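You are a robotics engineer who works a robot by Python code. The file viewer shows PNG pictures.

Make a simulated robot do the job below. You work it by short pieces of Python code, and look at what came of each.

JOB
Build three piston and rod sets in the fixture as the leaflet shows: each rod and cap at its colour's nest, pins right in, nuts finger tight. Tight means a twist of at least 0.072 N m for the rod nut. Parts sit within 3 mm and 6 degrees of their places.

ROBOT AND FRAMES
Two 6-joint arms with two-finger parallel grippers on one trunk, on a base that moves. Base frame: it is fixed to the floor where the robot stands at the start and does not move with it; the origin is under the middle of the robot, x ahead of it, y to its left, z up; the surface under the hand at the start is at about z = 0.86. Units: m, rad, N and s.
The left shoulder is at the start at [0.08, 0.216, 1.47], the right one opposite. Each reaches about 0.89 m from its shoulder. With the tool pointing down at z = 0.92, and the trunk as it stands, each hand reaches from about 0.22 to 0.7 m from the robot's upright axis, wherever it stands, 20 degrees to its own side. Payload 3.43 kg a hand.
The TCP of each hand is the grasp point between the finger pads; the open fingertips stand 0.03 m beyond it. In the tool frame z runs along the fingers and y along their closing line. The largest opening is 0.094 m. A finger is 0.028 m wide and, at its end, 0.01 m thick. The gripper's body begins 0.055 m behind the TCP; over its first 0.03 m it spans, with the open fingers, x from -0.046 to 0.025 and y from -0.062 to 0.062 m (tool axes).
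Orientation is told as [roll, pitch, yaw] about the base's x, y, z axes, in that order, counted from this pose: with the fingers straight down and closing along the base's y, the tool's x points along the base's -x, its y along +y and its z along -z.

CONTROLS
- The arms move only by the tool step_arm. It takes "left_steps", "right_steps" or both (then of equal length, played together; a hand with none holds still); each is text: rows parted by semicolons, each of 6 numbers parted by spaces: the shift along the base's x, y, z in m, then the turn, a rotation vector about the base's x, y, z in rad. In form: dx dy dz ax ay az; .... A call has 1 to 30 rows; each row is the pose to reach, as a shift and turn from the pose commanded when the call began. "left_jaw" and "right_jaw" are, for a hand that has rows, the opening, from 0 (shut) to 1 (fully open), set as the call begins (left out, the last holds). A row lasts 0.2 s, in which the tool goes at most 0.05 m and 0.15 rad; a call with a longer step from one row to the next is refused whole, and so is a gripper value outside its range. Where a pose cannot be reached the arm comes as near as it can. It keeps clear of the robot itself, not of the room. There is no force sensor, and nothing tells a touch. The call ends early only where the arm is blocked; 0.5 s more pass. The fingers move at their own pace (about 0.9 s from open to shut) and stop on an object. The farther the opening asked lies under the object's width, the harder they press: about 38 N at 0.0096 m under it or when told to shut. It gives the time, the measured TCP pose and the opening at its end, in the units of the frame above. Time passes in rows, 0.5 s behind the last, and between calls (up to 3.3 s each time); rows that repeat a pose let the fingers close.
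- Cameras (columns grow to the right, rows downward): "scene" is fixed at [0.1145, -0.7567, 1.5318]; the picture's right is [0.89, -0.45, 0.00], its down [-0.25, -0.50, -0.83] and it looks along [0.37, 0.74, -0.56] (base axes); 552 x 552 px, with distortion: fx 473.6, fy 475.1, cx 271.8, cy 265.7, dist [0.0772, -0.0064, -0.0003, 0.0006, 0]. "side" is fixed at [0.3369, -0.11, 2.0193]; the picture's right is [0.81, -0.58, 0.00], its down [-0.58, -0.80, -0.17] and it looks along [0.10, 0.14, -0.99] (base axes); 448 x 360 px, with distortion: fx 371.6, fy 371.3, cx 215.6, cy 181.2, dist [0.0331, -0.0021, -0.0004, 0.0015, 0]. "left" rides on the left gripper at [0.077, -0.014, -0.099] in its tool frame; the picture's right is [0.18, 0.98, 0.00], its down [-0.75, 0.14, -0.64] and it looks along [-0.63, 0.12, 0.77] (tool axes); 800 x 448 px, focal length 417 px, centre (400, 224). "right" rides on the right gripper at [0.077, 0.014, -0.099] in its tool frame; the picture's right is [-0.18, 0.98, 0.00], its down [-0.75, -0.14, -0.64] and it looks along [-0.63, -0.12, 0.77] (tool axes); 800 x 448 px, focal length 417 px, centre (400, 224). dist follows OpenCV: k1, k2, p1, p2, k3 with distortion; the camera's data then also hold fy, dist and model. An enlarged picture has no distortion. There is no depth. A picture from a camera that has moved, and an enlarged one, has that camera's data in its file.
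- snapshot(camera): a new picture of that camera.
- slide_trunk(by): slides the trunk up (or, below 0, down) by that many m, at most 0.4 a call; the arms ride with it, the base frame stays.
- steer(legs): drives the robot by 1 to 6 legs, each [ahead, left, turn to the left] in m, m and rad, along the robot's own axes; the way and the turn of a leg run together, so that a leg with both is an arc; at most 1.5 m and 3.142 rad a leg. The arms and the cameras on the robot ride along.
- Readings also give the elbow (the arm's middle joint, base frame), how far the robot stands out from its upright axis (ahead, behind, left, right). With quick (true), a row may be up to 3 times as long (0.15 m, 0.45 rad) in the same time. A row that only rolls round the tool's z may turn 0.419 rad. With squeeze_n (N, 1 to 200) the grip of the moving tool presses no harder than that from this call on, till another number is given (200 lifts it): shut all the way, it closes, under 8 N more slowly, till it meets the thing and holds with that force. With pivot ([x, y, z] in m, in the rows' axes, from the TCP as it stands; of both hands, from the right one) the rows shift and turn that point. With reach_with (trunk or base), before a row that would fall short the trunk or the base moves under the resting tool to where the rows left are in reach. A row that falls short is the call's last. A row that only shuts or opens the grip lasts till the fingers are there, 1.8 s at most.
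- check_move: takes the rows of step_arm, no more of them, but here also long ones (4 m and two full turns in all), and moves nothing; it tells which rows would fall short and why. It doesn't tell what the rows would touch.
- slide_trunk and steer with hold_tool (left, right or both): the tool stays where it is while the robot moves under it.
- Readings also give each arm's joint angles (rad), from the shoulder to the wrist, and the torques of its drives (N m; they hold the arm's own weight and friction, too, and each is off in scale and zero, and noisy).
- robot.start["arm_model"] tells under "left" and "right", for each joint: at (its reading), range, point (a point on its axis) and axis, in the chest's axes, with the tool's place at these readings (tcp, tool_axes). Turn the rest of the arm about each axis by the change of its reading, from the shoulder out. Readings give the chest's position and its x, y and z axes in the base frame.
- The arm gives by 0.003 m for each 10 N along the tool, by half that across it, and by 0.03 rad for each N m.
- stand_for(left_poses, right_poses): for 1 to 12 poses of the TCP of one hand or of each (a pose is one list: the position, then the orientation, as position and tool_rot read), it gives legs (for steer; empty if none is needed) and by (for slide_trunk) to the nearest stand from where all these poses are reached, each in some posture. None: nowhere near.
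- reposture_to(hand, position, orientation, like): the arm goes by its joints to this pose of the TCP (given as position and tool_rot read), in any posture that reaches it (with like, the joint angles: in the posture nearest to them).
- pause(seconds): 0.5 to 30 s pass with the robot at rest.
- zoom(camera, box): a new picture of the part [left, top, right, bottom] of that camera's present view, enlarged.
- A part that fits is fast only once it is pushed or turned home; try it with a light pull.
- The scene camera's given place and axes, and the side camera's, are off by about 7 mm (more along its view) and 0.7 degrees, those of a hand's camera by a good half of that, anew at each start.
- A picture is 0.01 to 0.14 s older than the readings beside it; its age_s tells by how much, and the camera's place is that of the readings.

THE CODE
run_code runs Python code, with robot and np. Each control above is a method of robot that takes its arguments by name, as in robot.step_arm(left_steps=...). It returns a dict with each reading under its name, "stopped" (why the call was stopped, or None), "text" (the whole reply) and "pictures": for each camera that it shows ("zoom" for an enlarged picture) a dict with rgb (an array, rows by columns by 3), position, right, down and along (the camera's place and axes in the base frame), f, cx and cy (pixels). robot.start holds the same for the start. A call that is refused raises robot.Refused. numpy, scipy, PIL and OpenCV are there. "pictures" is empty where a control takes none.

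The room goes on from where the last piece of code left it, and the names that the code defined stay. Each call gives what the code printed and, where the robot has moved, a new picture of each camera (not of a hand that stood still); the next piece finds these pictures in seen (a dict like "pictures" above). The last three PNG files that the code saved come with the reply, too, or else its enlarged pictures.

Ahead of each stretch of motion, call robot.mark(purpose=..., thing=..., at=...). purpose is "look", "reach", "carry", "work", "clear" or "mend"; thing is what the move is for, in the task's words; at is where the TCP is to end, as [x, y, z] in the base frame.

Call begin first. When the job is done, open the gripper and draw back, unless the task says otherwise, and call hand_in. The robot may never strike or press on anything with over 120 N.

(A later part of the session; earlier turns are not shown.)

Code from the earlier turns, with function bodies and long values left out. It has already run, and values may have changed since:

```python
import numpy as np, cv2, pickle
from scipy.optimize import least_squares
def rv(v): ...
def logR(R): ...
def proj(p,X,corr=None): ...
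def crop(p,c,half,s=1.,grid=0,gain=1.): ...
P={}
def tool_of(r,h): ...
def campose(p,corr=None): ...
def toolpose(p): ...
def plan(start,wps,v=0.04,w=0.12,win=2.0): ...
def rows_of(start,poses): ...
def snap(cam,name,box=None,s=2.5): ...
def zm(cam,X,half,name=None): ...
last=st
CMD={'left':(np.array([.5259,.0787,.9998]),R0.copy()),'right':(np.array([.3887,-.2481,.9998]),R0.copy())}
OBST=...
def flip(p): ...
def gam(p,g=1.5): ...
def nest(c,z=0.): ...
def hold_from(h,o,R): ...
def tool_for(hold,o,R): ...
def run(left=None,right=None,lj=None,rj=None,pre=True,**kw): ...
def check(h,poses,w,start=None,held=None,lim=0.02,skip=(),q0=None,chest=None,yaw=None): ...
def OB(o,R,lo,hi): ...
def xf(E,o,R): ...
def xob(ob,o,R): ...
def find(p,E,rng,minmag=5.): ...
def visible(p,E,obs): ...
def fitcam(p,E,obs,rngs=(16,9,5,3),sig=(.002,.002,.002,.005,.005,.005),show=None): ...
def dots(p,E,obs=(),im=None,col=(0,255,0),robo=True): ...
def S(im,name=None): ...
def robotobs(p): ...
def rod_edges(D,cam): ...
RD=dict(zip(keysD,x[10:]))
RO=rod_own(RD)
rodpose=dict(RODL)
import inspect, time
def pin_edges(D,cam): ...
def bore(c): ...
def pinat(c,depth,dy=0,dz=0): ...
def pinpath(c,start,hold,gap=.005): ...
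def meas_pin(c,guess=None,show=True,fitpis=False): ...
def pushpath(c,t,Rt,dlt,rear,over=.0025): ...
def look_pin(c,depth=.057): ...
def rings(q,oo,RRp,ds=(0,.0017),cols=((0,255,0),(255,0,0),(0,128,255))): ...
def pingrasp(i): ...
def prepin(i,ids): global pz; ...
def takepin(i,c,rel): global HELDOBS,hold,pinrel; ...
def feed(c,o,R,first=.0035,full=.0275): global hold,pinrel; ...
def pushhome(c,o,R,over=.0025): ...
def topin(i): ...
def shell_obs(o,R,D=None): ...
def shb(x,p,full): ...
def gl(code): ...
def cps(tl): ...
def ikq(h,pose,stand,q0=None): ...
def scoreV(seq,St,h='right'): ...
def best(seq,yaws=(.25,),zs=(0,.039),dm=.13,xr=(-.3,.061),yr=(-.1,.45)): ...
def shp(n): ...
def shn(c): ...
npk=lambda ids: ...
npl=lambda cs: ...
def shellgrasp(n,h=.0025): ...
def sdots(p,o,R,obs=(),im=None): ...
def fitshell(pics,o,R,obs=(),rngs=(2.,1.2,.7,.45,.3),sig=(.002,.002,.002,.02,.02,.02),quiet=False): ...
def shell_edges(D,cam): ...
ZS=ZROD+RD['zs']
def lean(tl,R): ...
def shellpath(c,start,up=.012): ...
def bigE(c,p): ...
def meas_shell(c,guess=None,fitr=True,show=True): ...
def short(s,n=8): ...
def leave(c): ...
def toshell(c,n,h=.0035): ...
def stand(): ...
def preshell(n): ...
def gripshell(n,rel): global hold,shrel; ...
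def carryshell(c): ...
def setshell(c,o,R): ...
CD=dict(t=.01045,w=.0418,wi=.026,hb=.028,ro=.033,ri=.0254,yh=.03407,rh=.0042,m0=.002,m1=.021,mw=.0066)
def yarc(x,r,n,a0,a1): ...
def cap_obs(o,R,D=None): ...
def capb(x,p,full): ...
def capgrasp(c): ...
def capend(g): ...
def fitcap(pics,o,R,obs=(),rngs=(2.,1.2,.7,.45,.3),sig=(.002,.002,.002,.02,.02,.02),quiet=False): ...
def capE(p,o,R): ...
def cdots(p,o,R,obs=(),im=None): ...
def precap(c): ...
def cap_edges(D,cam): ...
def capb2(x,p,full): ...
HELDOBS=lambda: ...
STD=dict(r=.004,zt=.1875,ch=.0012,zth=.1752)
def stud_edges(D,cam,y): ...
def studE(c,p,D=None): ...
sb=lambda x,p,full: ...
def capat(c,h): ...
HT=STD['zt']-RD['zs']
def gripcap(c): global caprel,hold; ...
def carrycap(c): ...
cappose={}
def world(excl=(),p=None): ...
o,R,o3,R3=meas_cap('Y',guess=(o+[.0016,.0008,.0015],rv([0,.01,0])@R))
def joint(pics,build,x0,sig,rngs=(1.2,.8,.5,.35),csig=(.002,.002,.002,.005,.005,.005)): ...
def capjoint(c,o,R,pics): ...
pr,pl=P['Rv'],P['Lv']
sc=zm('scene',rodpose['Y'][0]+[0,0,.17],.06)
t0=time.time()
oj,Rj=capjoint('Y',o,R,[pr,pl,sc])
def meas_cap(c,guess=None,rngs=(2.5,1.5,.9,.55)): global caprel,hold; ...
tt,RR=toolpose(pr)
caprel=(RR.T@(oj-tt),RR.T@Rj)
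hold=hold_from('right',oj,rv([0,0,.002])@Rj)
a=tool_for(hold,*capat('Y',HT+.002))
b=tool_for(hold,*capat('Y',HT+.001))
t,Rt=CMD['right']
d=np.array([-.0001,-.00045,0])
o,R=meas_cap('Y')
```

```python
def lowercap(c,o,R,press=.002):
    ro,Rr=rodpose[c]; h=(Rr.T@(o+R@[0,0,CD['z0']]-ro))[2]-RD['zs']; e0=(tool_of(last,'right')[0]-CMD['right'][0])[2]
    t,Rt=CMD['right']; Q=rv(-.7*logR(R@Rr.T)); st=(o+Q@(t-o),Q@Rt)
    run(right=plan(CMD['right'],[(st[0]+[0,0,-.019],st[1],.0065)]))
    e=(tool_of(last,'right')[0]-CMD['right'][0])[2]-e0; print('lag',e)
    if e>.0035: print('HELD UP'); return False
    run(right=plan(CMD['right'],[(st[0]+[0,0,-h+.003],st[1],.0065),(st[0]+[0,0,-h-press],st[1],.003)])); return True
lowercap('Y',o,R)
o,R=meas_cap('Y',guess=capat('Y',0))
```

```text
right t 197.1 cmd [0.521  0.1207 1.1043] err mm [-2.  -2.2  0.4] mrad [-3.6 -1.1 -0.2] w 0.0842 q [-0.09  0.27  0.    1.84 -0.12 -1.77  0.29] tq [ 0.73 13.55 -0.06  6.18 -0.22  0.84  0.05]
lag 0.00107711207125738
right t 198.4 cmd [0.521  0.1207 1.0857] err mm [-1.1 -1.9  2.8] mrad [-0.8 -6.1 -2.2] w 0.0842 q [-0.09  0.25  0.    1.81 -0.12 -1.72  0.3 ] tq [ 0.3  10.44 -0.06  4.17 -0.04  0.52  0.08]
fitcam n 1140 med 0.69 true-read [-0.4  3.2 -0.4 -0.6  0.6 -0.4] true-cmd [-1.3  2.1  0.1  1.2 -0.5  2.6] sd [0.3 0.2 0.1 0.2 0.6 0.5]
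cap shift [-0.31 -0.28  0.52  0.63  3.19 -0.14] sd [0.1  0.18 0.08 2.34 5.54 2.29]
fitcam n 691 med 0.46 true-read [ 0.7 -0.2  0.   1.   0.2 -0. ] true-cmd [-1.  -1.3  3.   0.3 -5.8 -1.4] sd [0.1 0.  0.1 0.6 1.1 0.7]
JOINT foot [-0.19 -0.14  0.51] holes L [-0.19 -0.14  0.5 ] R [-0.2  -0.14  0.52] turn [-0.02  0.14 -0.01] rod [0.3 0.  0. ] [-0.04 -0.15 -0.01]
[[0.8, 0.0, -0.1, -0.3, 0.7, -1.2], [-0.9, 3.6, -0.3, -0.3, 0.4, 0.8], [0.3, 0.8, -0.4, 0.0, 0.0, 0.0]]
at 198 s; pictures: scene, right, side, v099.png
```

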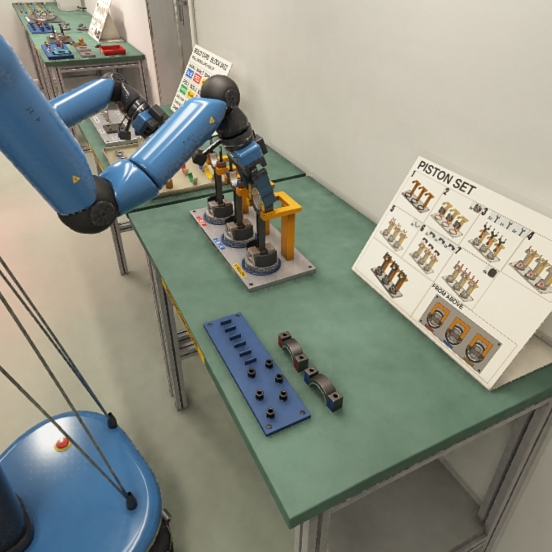

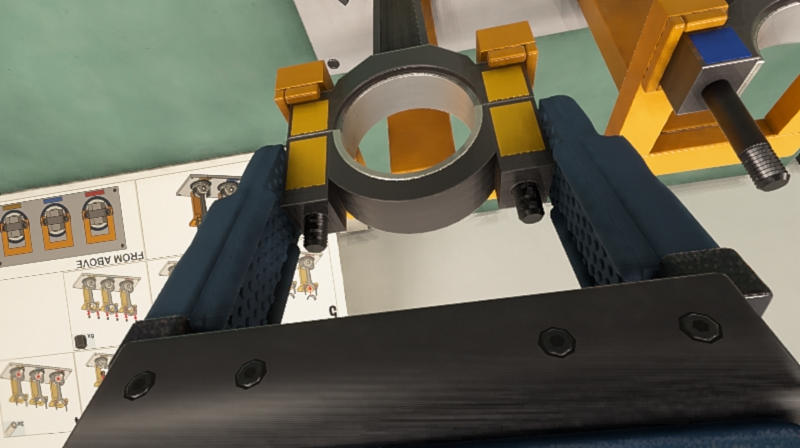

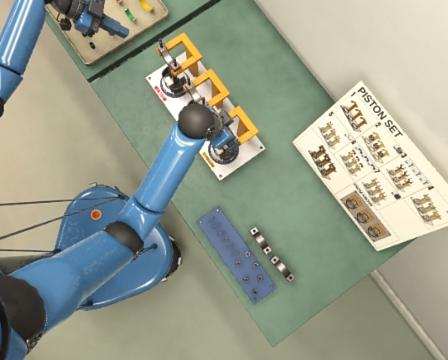

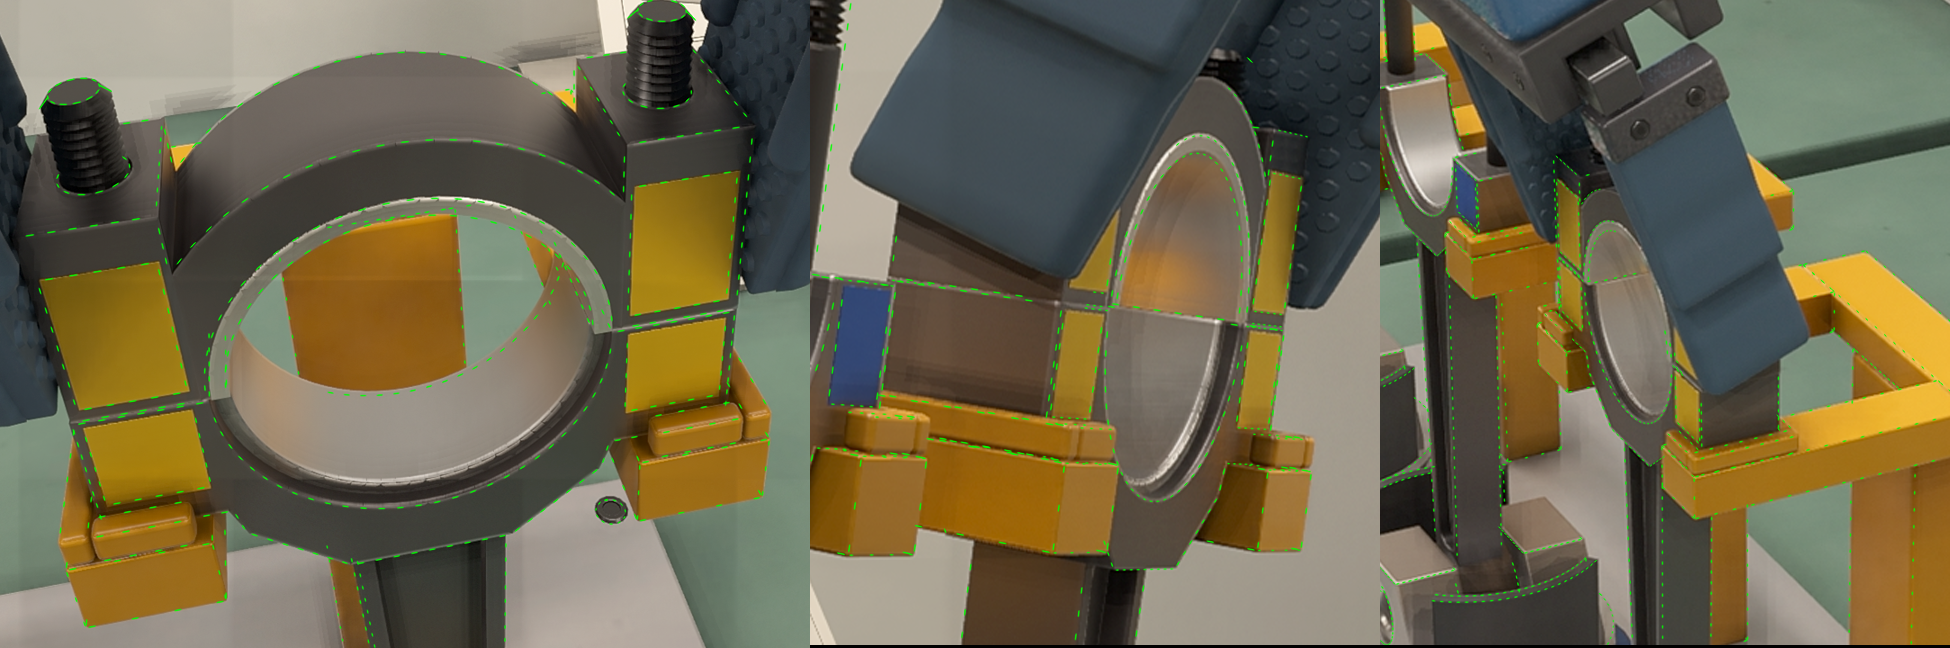

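```python
jz=zm('left',nest('Y',ZS)+[-.005,.02,0],.02); S(flip(gam(jz,1.4))['rgb'])
CN={'Y':'yellow','B':'blue','R':'red'}
def capdone(c,o,R):
    cappose[c]=(o,R); OBST['cap'+c]=OB(o,R,[-.0105,-.042,0],[.0105,.042,.0286]); OBST['capA'+c]=OB(o,R,[-.0105,-.018,0],[.0105,.018,.0334])
def tocap(c,n):
    g=capgrasp(n); t,Rt=CMD['right']; tt,RR=toolpose(P['Rv']); t2=np.r_[t[:2],tt[2]]
    robot.mark(purpose='clear',thing=CN[c]+' cap',at=(t2+[-.045,0,0]).tolist())
    run(right=[(t2-[0,0,.0005],Rt)],rj=.99); CMD['right']=(np.r_[tt[:2],t2[2]-.0005],Rt); t=CMD['right'][0]
    wp=[(t+[-.04,0,.002],Rt,.02),([.45,t[1]-.05,1.07],lean(3,Rt)),([.44,g[0][1]+.09,.995],g[1])]+capend(g)
    pl_=plan(CMD['right'],wp,v=.045); check('right',pl_,.093,lim=.012); print(np.round([scoreV([q],stand())[0][0] for q in pl_],2)); print(robot.check_move(right_steps=rows_of(CMD['right'],pl_))['text'])
    robot.mark(purpose='reach',thing=CN[n]+' cap',at=g[0].tolist()); return pl_
capdone('Y',o,R); pl_=tocap('Y','R')
```

```text
right t 199.2 cmd [0.521  0.1207 1.0881] err mm [ 0.2 -1.6 -1. ] mrad [-0.8 -6.1 -0.2] w 0.0927 q [-0.09  0.25  0.    1.81 -0.12 -1.72  0.3 ] tq [ 0.22 12.43 -0.07  5.62 -0.13  0.47  0.07]
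17 rows; ik err 0.0000 margin 0.26 maxdq 0.12 q [ 0.68  0.02  0.    1.48  0.15 -1.19 -0.45] | finger-capY 2.5@3, finger-table 3.0@17, finger-capB 3.3@16, finger-capR 4.7@15, finger-rodBY7 6.3@1, finger-rodBY1 6.6@1, finger-studRY 7.8@2, finger-studLY 9.1@1
[0.26 0.24 0.24 0.28 0.35 0.4  0.45 0.49 0.52 0.56 0.53 0.51 0.48 0.46 0.44 0.43 0.43]
every row is in reach
at 199 s; pictures: scene, right, side, v100.png
```

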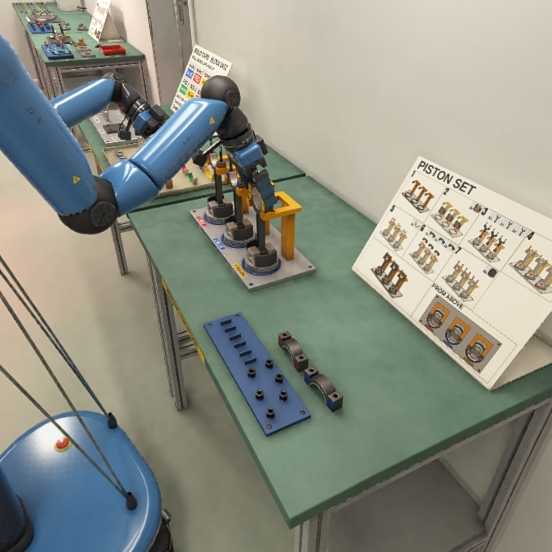

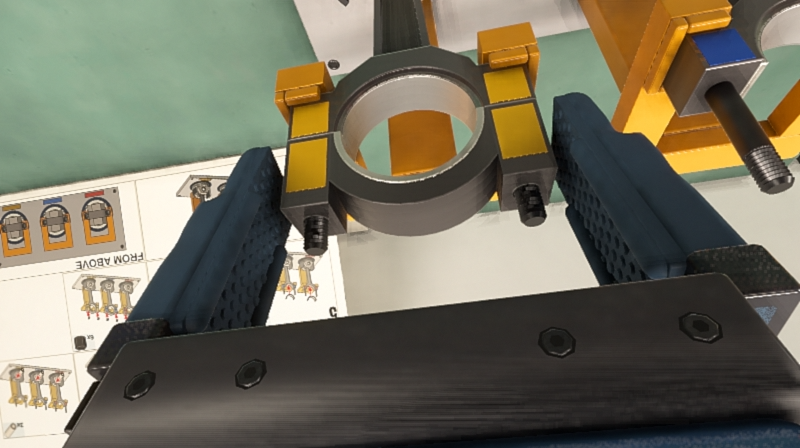

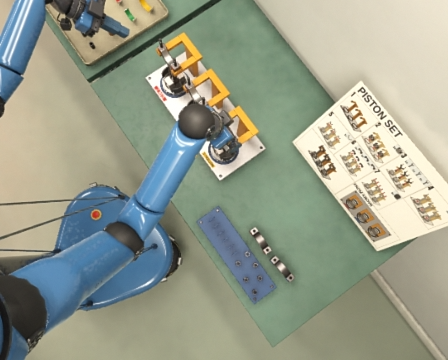

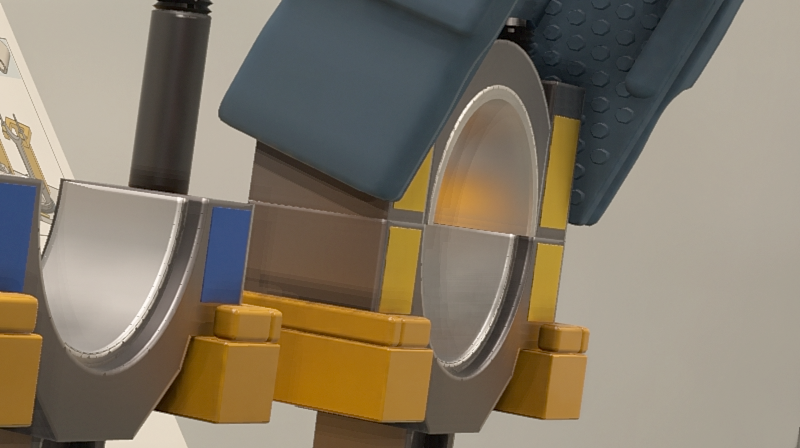

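```python
import inspect
def plan_tocap(n):
    g=capgrasp(n); t,Rt=CMD['right']
    wp=[(t+[-.052,0,.004],Rt,.022),([.44,t[1]-.055,1.07],lean(3,Rt)),([.435,g[0][1]+.09,.995],g[1])]+capend(g)
    pl_=plan(CMD['right'],wp,v=.045); check('right',pl_,.093,lim=.012); print(np.round([scoreV([q],stand())[0][0] for q in pl_],2)); print(robot.check_move(right_steps=rows_of(CMD['right'],pl_))['text'])
    robot.mark(purpose='reach',thing=CN[n]+' cap',at=g[0].tolist()); return pl_
def tocap(c,n):
    t,Rt=CMD['right']; tt,RR=toolpose(P['Rv']); t2=np.r_[t[:2],tt[2]]
    robot.mark(purpose='clear',thing=CN[c]+' cap',at=(t2+[-.045,0,0]).tolist())
    run(right=[(t2-[0,0,.0005],Rt)],rj=.99); CMD['right']=(np.r_[tt[:2],t2[2]-.0005],Rt)
    if n: return plan_tocap(n)
pl_=plan_tocap('R')
for q in pl_: print(q[0].round(4))
```

```text
17 rows; ik err 0.0000 margin 0.25 maxdq 0.13 q [ 0.68  0.02  0.    1.48  0.15 -1.19 -0.45] | finger-table 3.0@17, finger-capB 3.3@16, finger-capY 4.4@1, finger-capR 4.7@15, finger-rodBY7 6.3@1, finger-rodBY1 6.6@1, finger-studRY 7.8@2, finger-studLY 9.1@1
[0.26 0.24 0.22 0.26 0.33 0.39 0.44 0.48 0.52 0.55 0.54 0.51 0.49 0.46 0.45 0.43 0.43]
every row is in reach
[0.5142 0.1197 1.0886]
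[0.4982 0.1197 1.0898]
[0.4766 0.1154 1.0896]
[0.4565 0.0945 1.0818]
[0.4432 0.0577 1.0658]
[0.4385 0.0181 1.0468]
[ 0.4371 -0.0221  1.0267]
[ 0.4359 -0.0615  1.0071]
[ 0.4357 -0.0954  0.9901]
[ 0.4366 -0.1235  0.976 ]
[ 0.4378 -0.15    0.9625]
[ 0.4394 -0.1684  0.9483]
[ 0.4415 -0.1749  0.9334]
[ 0.4435 -0.1756  0.9197]
[ 0.4452 -0.1756  0.9075]
[ 0.4464 -0.1756  0.8989]
[ 0.4468 -0.1756  0.8957]
at 199 s; pictures: scene, side
```

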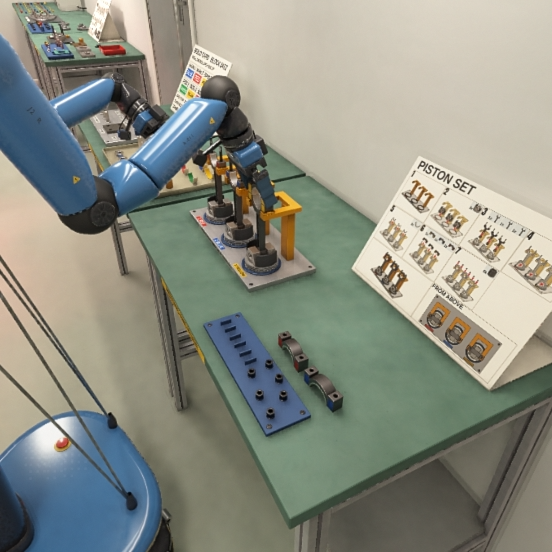

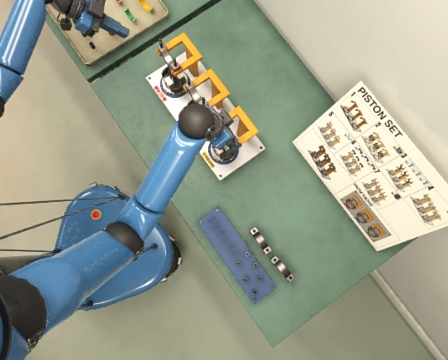

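```python
run(right=pl_)
caprel=precap('R')
```

```text
right t 202.9 cmd [ 0.4468 -0.1756  0.8957] err mm [ 0.4 -0.4 -0.2] mrad [ 2.7 -5.   2.4] w 0.0927 q [ 0.69  0.02  0.    1.49  0.15 -1.19 -0.45] tq [ 0.12  8.9  -0.06  6.06  0.1   0.44  0.09]
cap shift [-0.23  0.21 -1.51 -0.17  3.62  1.45] sd [0.09 0.04 0.06 2.02 2.8  2.41]
cap - tcp [  7.9   0.  -37.7] turn [-0.09  0.44 -0.01]
at 203 s; pictures: scene, right, side, v101.png
```

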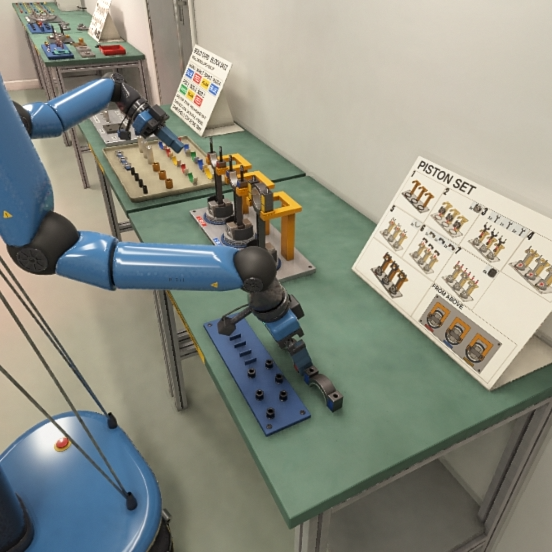

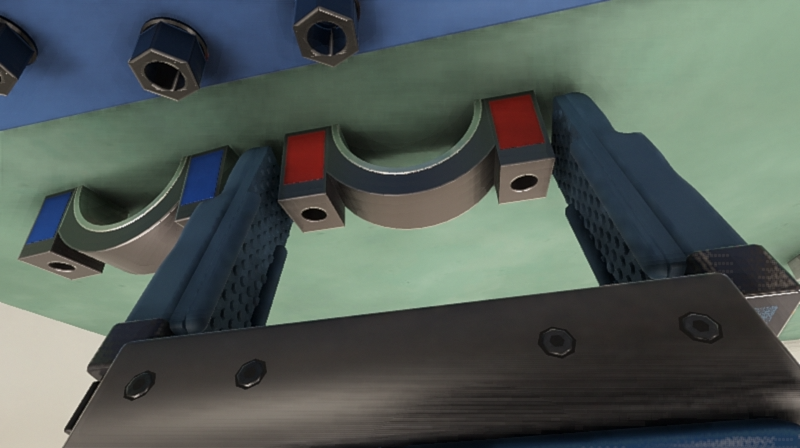

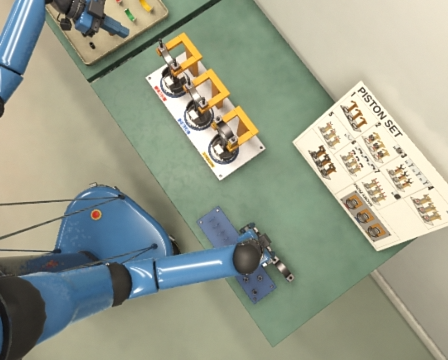

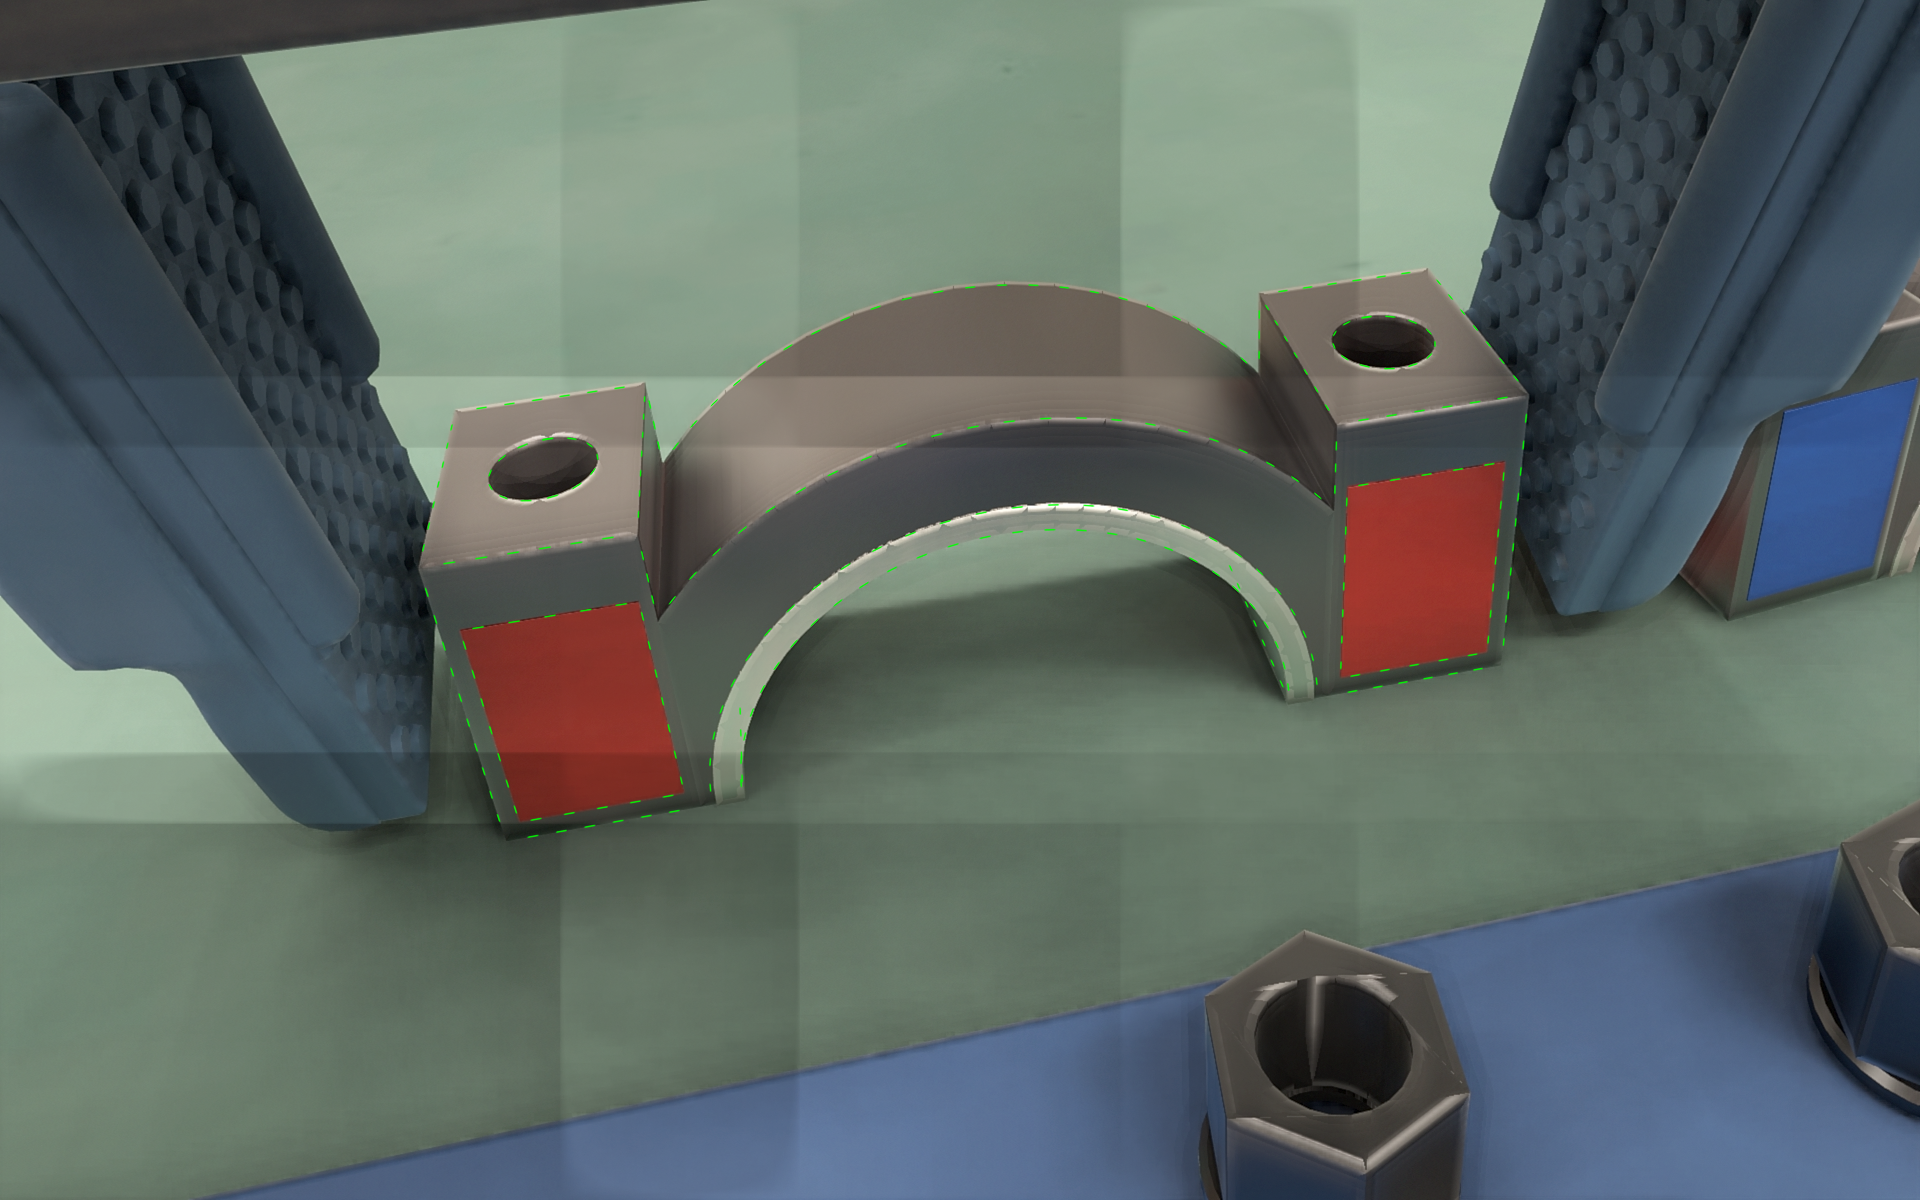

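```python
snap('right','Rn1',[0,0,440,246],4); snap('right','Rn1w',[0,0,800,448],2)
gripcap('R'); pl_=carrycap('R')
```

```text
right t 204.4 cmd [ 0.4468 -0.1757  0.8957] err mm [-0.1 -0.5 -0.3] mrad [ 0.9 -4.   3.7] w 0.084 q [ 0.69  0.02  0.    1.49  0.15 -1.19 -0.45] tq [ 0.14  8.46 -0.03  5.73  0.2   0.47  0.07]
0.084
cap shift [ 0.44  0.    0.45  0.94  1.   -0.28] sd [0.08 0.04 0.06 1.93 2.16 2.24]
cap in tool [ 5.1  0.  37.9] [-0.04  0.49 -0.02]
21 rows; ik err 0.0000 margin 0.27 maxdq 0.14 q [-0.55  0.7   0.    1.2  -0.26 -1.64  0.75] | held-table 1.0@1, held-studLR 3.4@21, held-studRR 3.4@21, finger-table 4.8@1, finger-capB 7.8@1, finger-studRR 10.8@21, finger-studLR 10.9@21
[0.43 0.45 0.49 0.53 0.58 0.56 0.52 0.48 0.44 0.39 0.34 0.3  0.27 0.25 0.26 0.27 0.28 0.3  0.32 0.32 0.31]
every row is in reach 21
at 204 s; pictures: scene, right, side, v102.png
```

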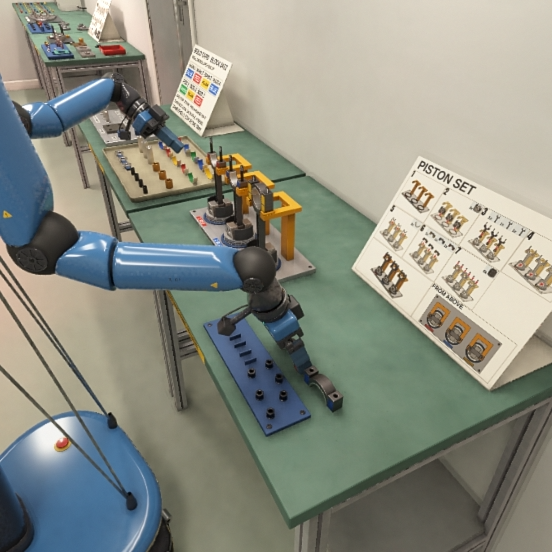

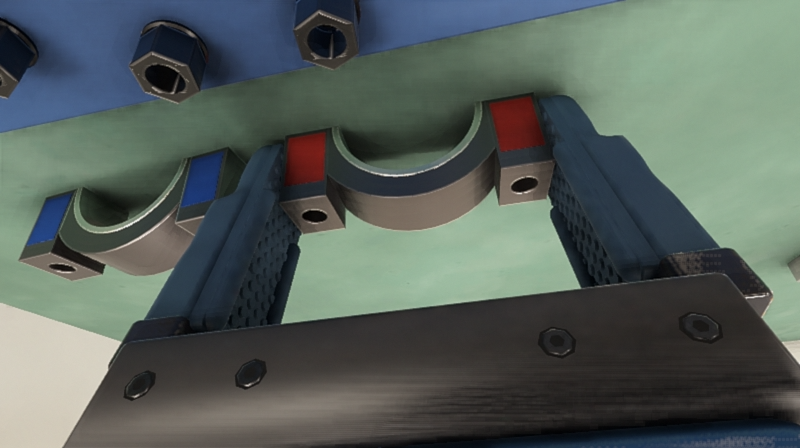

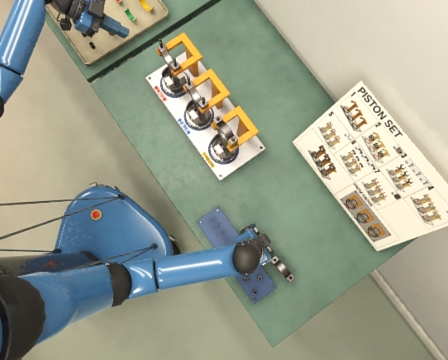

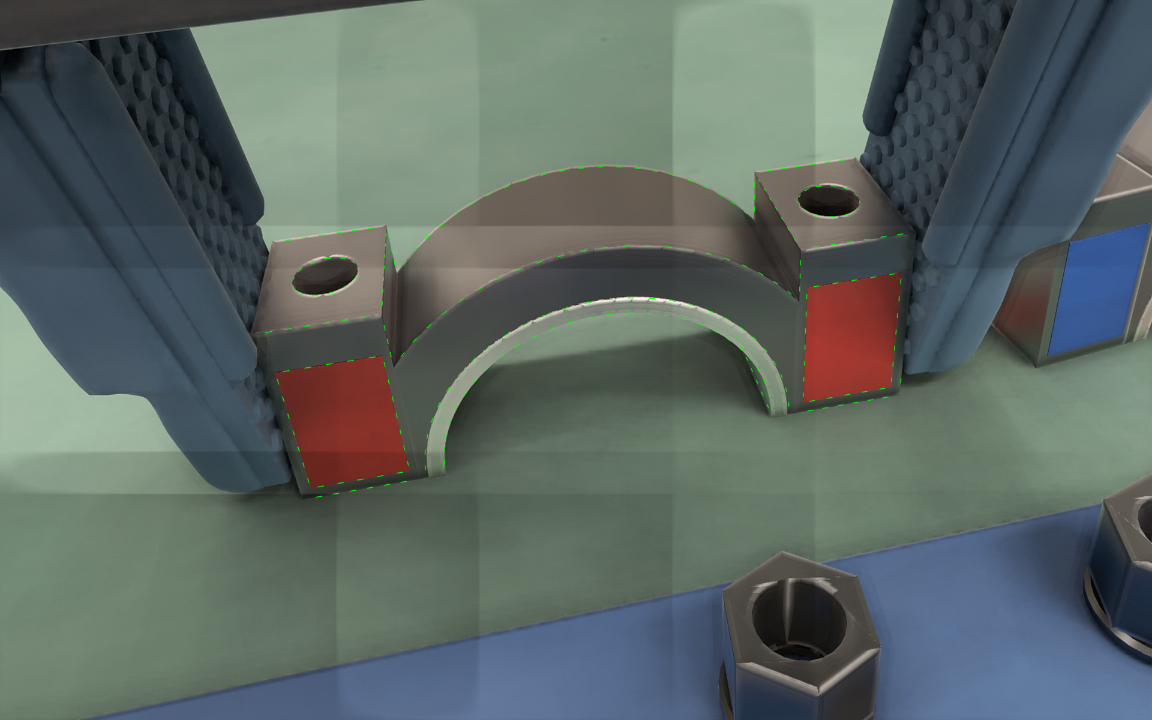

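```python
run(right=pl_)
o,R=meas_cap('R',rngs=(4,2.5,1.5,.9,.55))
```

```text
right t 209.1 cmd [0.5216 0.39   1.1315] err mm [-0.6  0.1  1.5] mrad [  0.1 -10.2  -3.4] w 0.084 q [-0.55  0.69  0.    1.22 -0.26 -1.65  0.75] tq [ 0.48 20.05 -0.05  6.8  -0.32  0.44  0.01]
fitcam n 1370 med 0.68 true-read [-0.6  1.7 -0.2 -1.2  0.6 -2.1] true-cmd [-0.4  2.1 -0.5  0.7  0.1  2.8] sd [0.3 0.2 0.1 0.2 0.5 0.4]
cap shift [-0.22  0.95 -0.48 -0.62 -0.11 -3.05] sd [0.12 0.15 0.09 2.53 6.12 2.42]
fitcam n 887 med 0.50 true-read [ 0.1  0.7 -1.4 -0.6  1.  -2.9] true-cmd [-0.6  1.1 -0.4 -1.7 -8.8 -6.4] sd [0.1 0.  0.1 0.5 0.8 0.7]
JOINT foot [-0.15  0.98 42.35] holes L [ 0.02  0.98 42.37] R [-0.32  0.98 42.33] turn [ 0.03 -0.51 -0.29] rod [ 0.4 -0.5  0. ] [-0.02 -0.08  0.12]
[[0.0, 0.1, -1.5, 2.1, 0.1, -0.6], [-0.4, 0.8, -0.2, -1.2, 0.2, -1.9], [-0.0, -0.0, 0.0, 0.0, 0.0, 0.0]]
at 209 s; pictures: scene, right, side, v103.png
```

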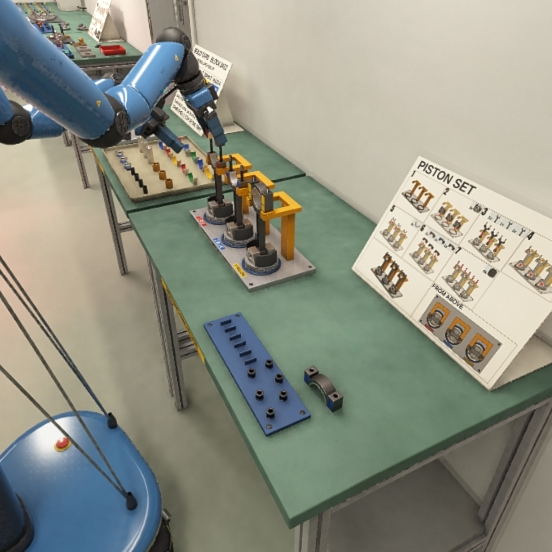

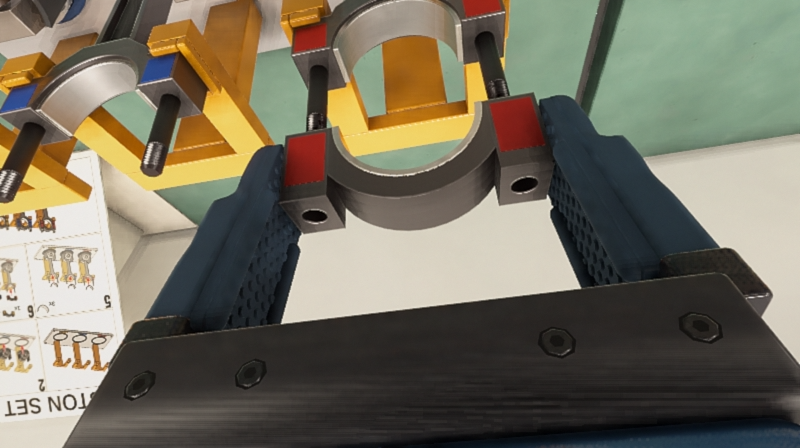

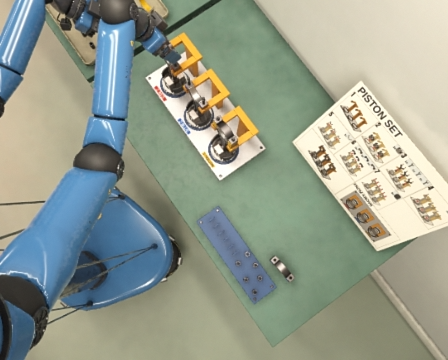

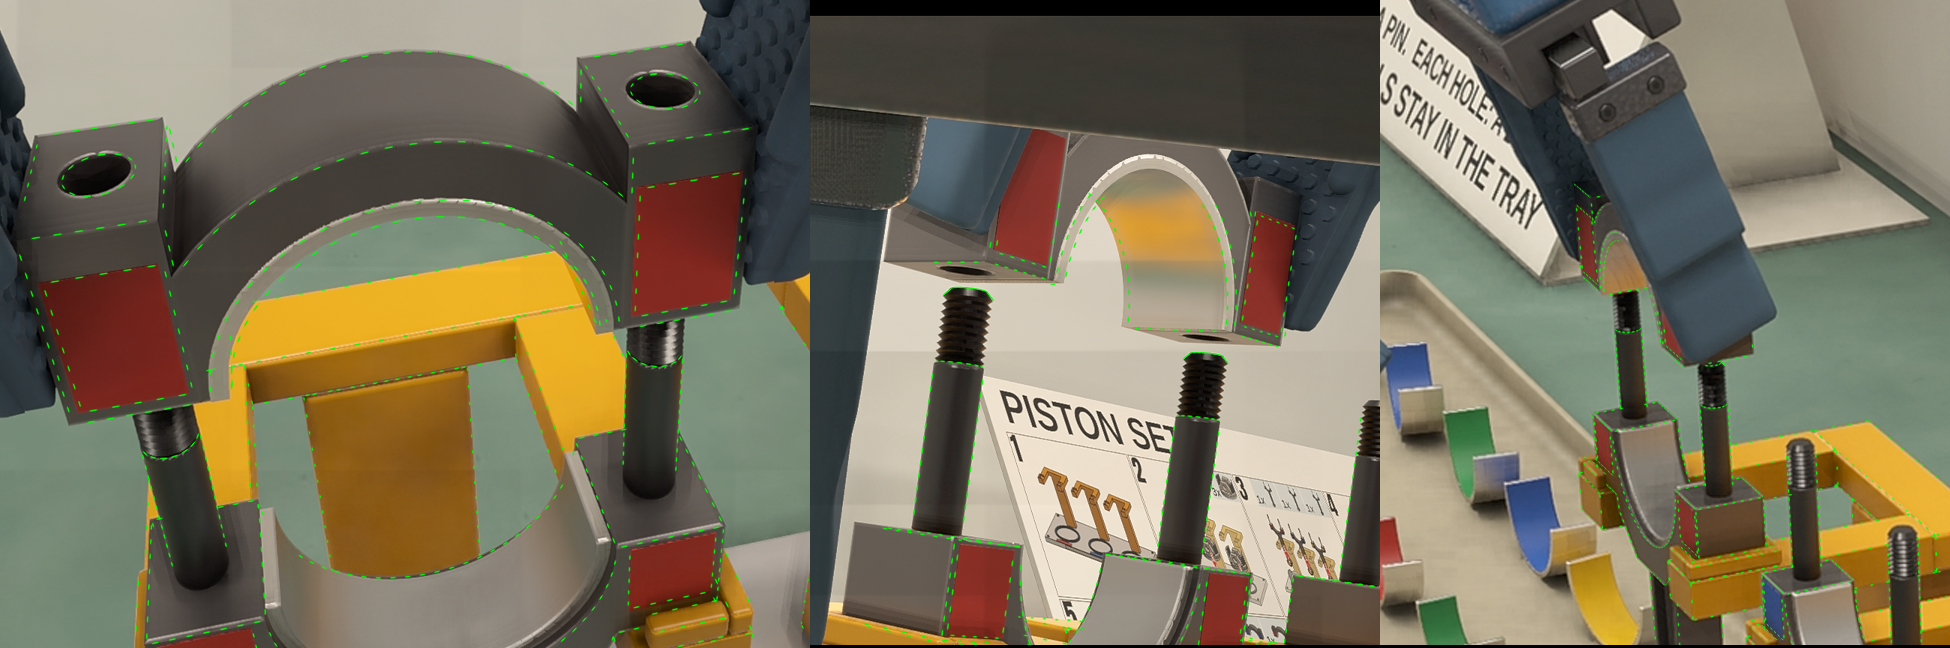

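```python
t,Rt=tool_for(hold,*capat('R',HT+.0008)); print((t-CMD['right'][0])*1000, np.degrees(logR(Rt@CMD['right'][1].T)))
t=t+[0,.0003,0]
run(right=[(t,Rt)])
o,R=meas_cap('R')
```

```text
[ 0.4893 -1.0033 -2.0402] [-0.0311  0.5122  0.285 ]
right t 209.7 cmd [0.5221 0.3892 1.1295] err mm [-0.5  0.3 -1.4] mrad [-5.  -3.2  1.6] w 0.084 q [-0.55  0.7   0.    1.2  -0.26 -1.65  0.74] tq [ 0.11 21.1  -0.06  6.46 -0.53  0.6   0.1 ]
fitcam n 1377 med 0.63 true-read [-0.1  0.7 -0.4 -1.6 -0.2 -2.5] true-cmd [ 0.3  1.  -0.8  0.4 -0.7  2.5] sd [0.2 0.2 0.1 0.2 0.5 0.4]
cap shift [ 0.34 -0.85  0.59 -7.07  2.07  5.  ] sd [0.13 0.16 0.1  2.59 6.82 2.35]
fitcam n 894 med 0.38 true-read [ 0.8 -0.7  1.4  0.5 -1.3 -0.4] true-cmd [-0.2 -0.2  0.1 -3.7 -5.1  0.8] sd [0.1 0.  0.1 0.5 0.8 0.7]
JOINT foot [ 0.26 -0.5  40.89] holes L [ 0.11 -0.5  40.76] R [ 0.4  -0.5  41.03] turn [-0.23  0.31  0.24] rod [ 0.4 -0.5  0. ] [-0.01 -0.07  0.11]
[[0.9, -0.7, 1.5, 1.4, -0.8, -1.2], [-0.4, 1.0, -0.2, -1.3, 0.3, -1.9], [-0.1, -0.1, 0.0, 0.0, 0.0, 0.0]]
at 210 s; pictures: scene, side, v104.png
```

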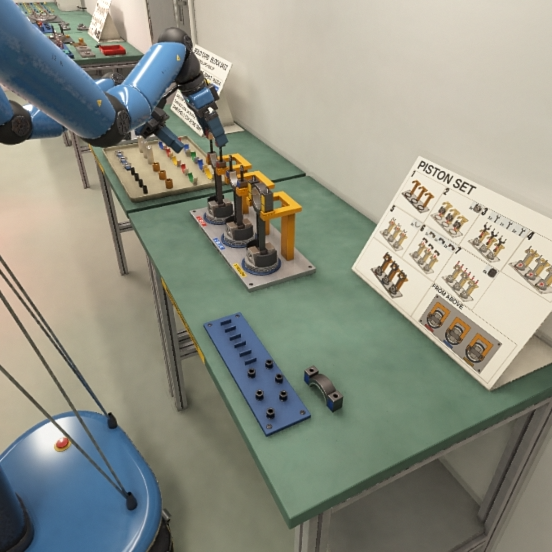

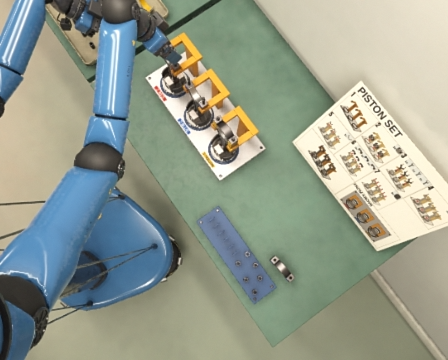

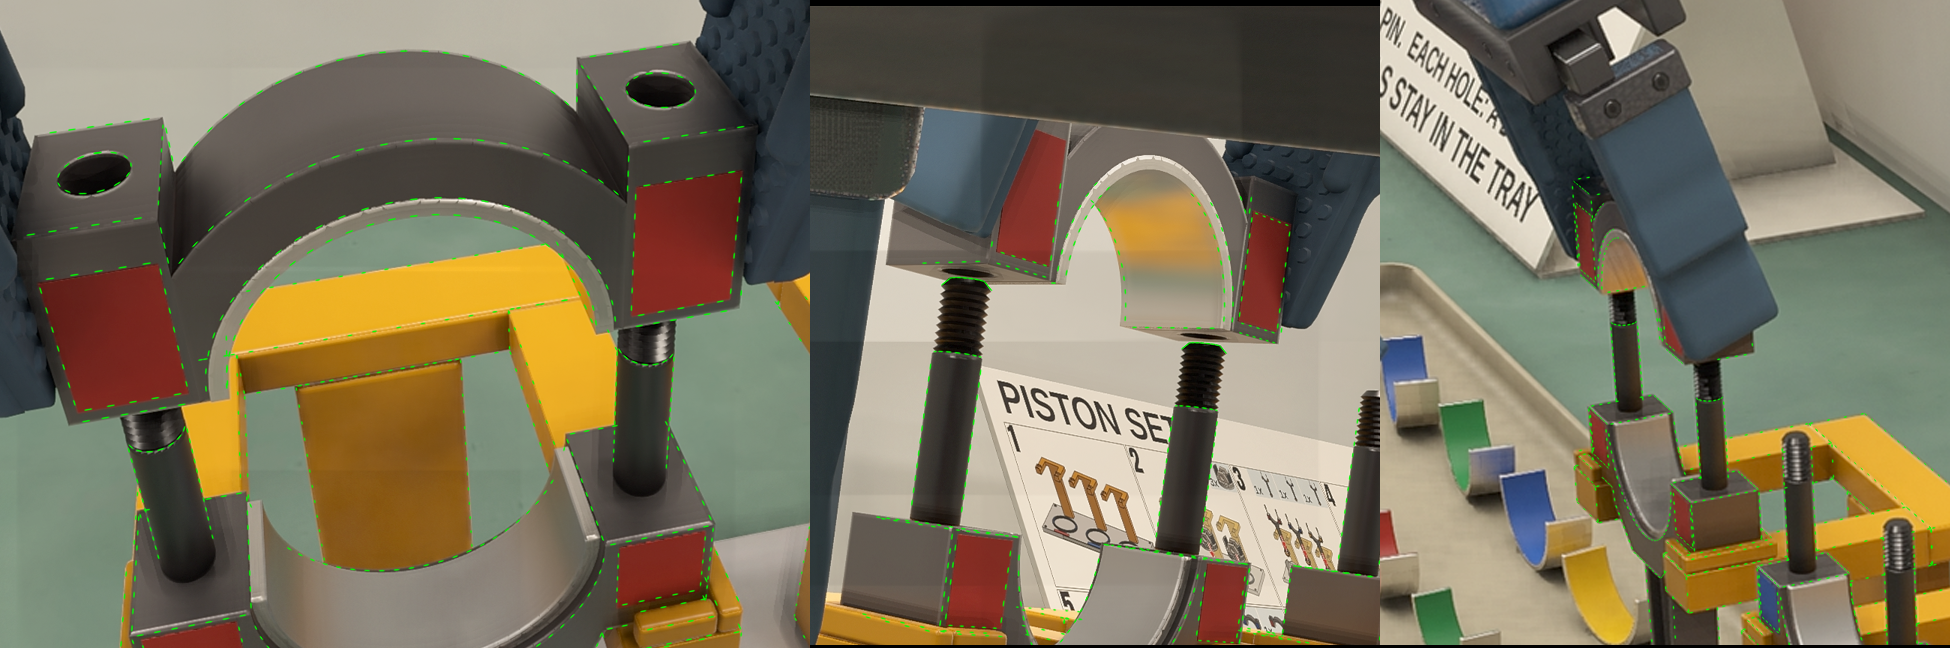

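```python
t,Rt=CMD['right']
run(right=plan(CMD['right'],[(t+[-.0001,.0002,-.0065],Rt,.004)]))
o,R=meas_cap('R')
```

```text
right t 210.9 cmd [0.522  0.3894 1.123 ] err mm [ 0.  -0.5 -0.3] mrad [-5.  -3.2 -0.4] w 0.084 q [-0.55  0.7   0.    1.19 -0.26 -1.63  0.74] tq [-0.11 20.29  0.    6.82 -0.44  0.7   0.03]
fitcam n 1372 med 0.63 true-read [-0.1  0.7 -0.6 -1.7 -0.7 -2.3] true-cmd [ 0.1  0.8 -0.8  0.3 -1.2  2.6] sd [0.2 0.2 0.1 0.2 0.5 0.4]
cap shift [-0.03  0.23 -0.24 -2.58  1.66  0.81] sd [0.12 0.14 0.08 2.1  5.67 2.04]
fitcam n 900 med 0.42 true-read [ 0.6 -0.3  0.3  1.1  1.6  0.9] true-cmd [-0.1  0.1 -0.  -3.7 -2.5 -0.1] sd [0.1 0.  0.1 0.5 0.8 0.7]
JOINT foot [-0.05  0.05 34.01] holes L [-0.25  0.05 33.91] R [ 0.14  0.05 34.11] turn [-0.16  0.3   0.32] rod [ 0.5 -0.5  0.3] [-0.01  0.06  0.09]
[[0.6, -0.3, 0.4, 1.7, 1.6, -0.2], [0.1, 0.6, -0.5, -1.7, -0.3, -2.6], [0.0, -0.2, -0.2, 0.0, 0.0, 0.0]]
at 211 s; pictures: scene, right, side, v105.png
```

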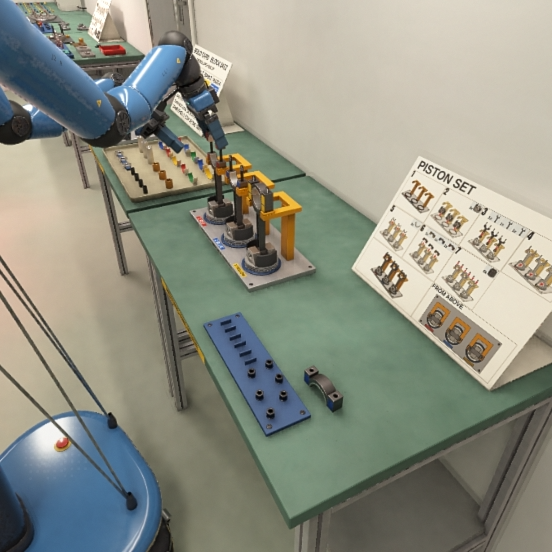

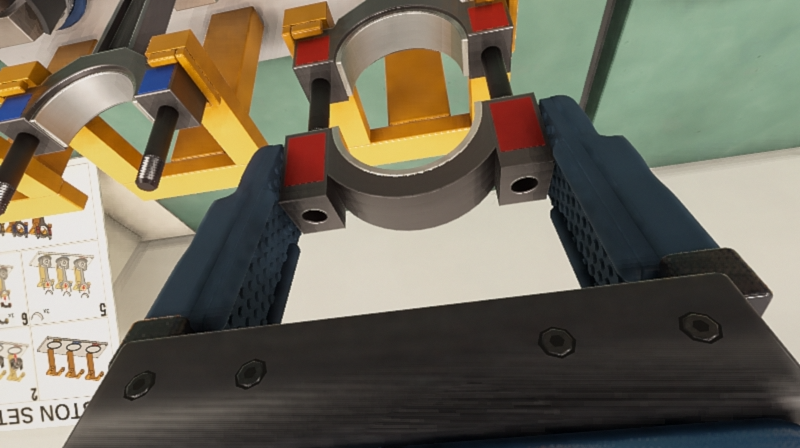

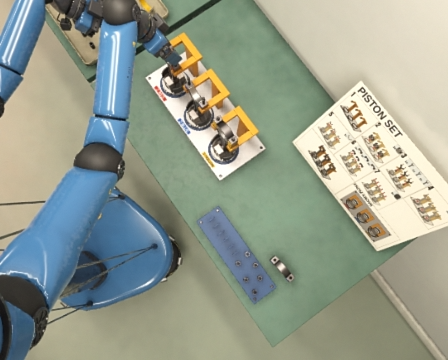

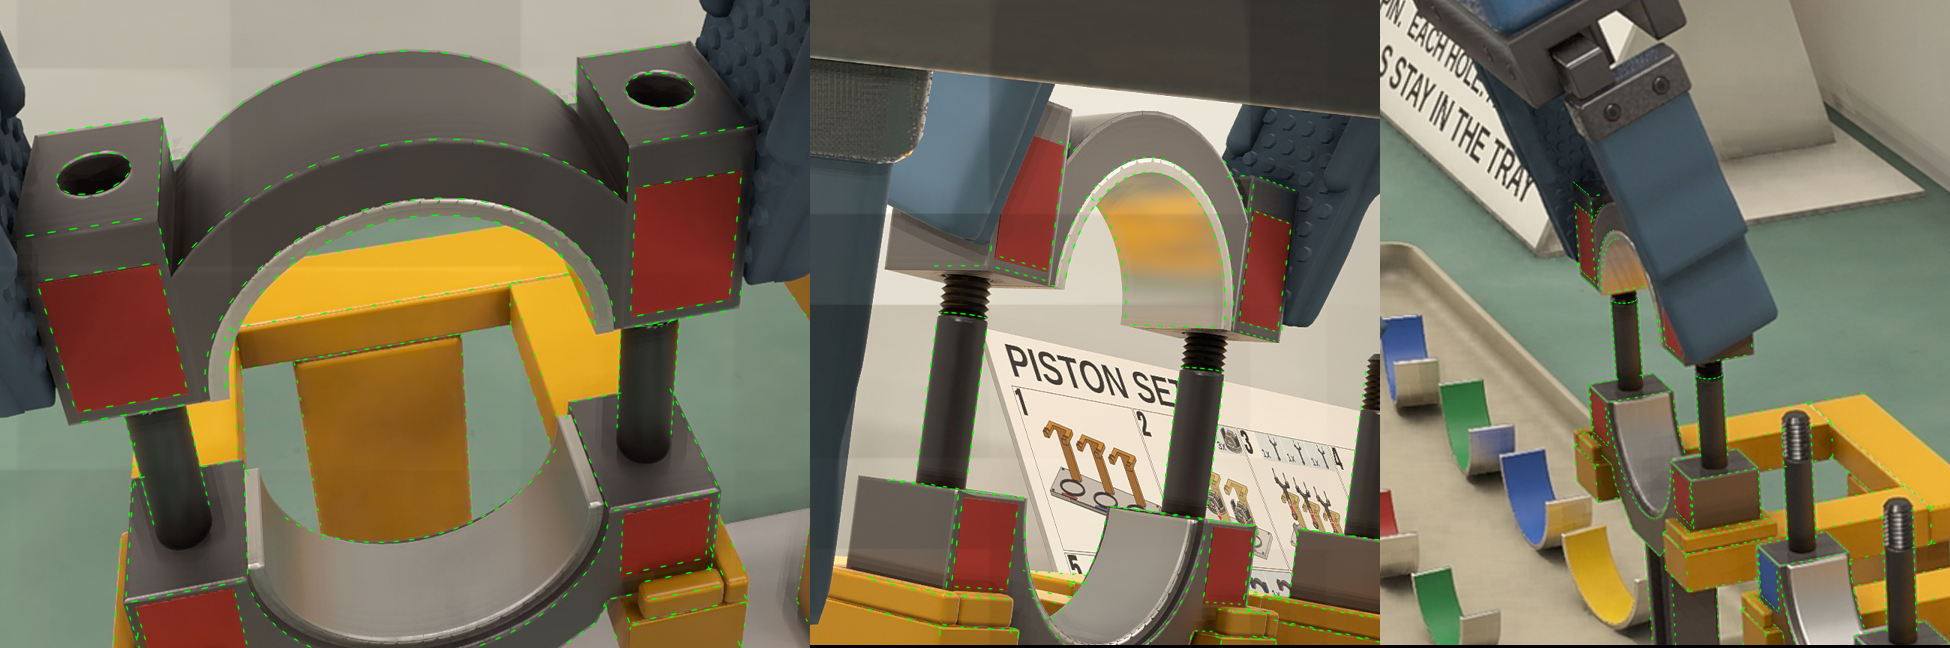

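```python
ok=lowercap('R',o,R)
if ok: o,R=meas_cap('R',guess=capat('R',0))
```

```text
right t 212.2 cmd [0.5218 0.3894 1.1039] err mm [-0.5 -0.3 -1.7] mrad [-2.3 -0.4  1.3] w 0.084 q [-0.55  0.68  0.    1.16 -0.25 -1.58  0.76] tq [ 0.65 20.51 -0.08  6.54 -0.54  0.89  0.02]
lag -0.0014688516422538545
right t 213.6 cmd [0.5218 0.3894 1.0869] err mm [-1.7  0.1  2. ] mrad [-3.2 -2.4  0.9] w 0.084 q [-0.55  0.68  0.    1.12 -0.25 -1.54  0.77] tq [ 1.83 18.49  0.    5.14 -0.52  0.68 -0.03]
fitcam n 1279 med 0.59 true-read [ 0.1  0.7 -0.8 -1.6 -1.4 -0.8] true-cmd [-0.5  0.4 -0.1  1.1 -1.4  2.7] sd [0.2 0.2 0.1 0.2 0.5 0.4]
cap shift [-0.47  0.18  0.2   0.81  6.48  5.12] sd [0.12 0.14 0.06 2.1  5.53 2.18]
fitcam n 824 med 0.53 true-read [ 1.4 -0.6  0.2  2.7  0.6  1.2] true-cmd [-0.3  0.1  2.2  0.5 -2.2  2.8] sd [0.1 0.  0.1 0.6 0.9 0.8]
JOINT foot [-0.06 -0.01  0.31] holes L [-0.24 -0.01  0.4 ] R [ 0.12 -0.01  0.22] turn [0.15 0.37 0.31] rod [ 0.3 -0.3  0.3] [ 0.04 -0.27  0.08]
[[1.4, -0.6, 0.3, 3.9, 1.2, 1.2], [0.2, 0.8, -0.9, -1.9, -1.8, -1.2], [0.0, 0.1, -0.0, 0.0, 0.0, 0.0]]
at 214 s; pictures: scene, right, side, v106.png
```

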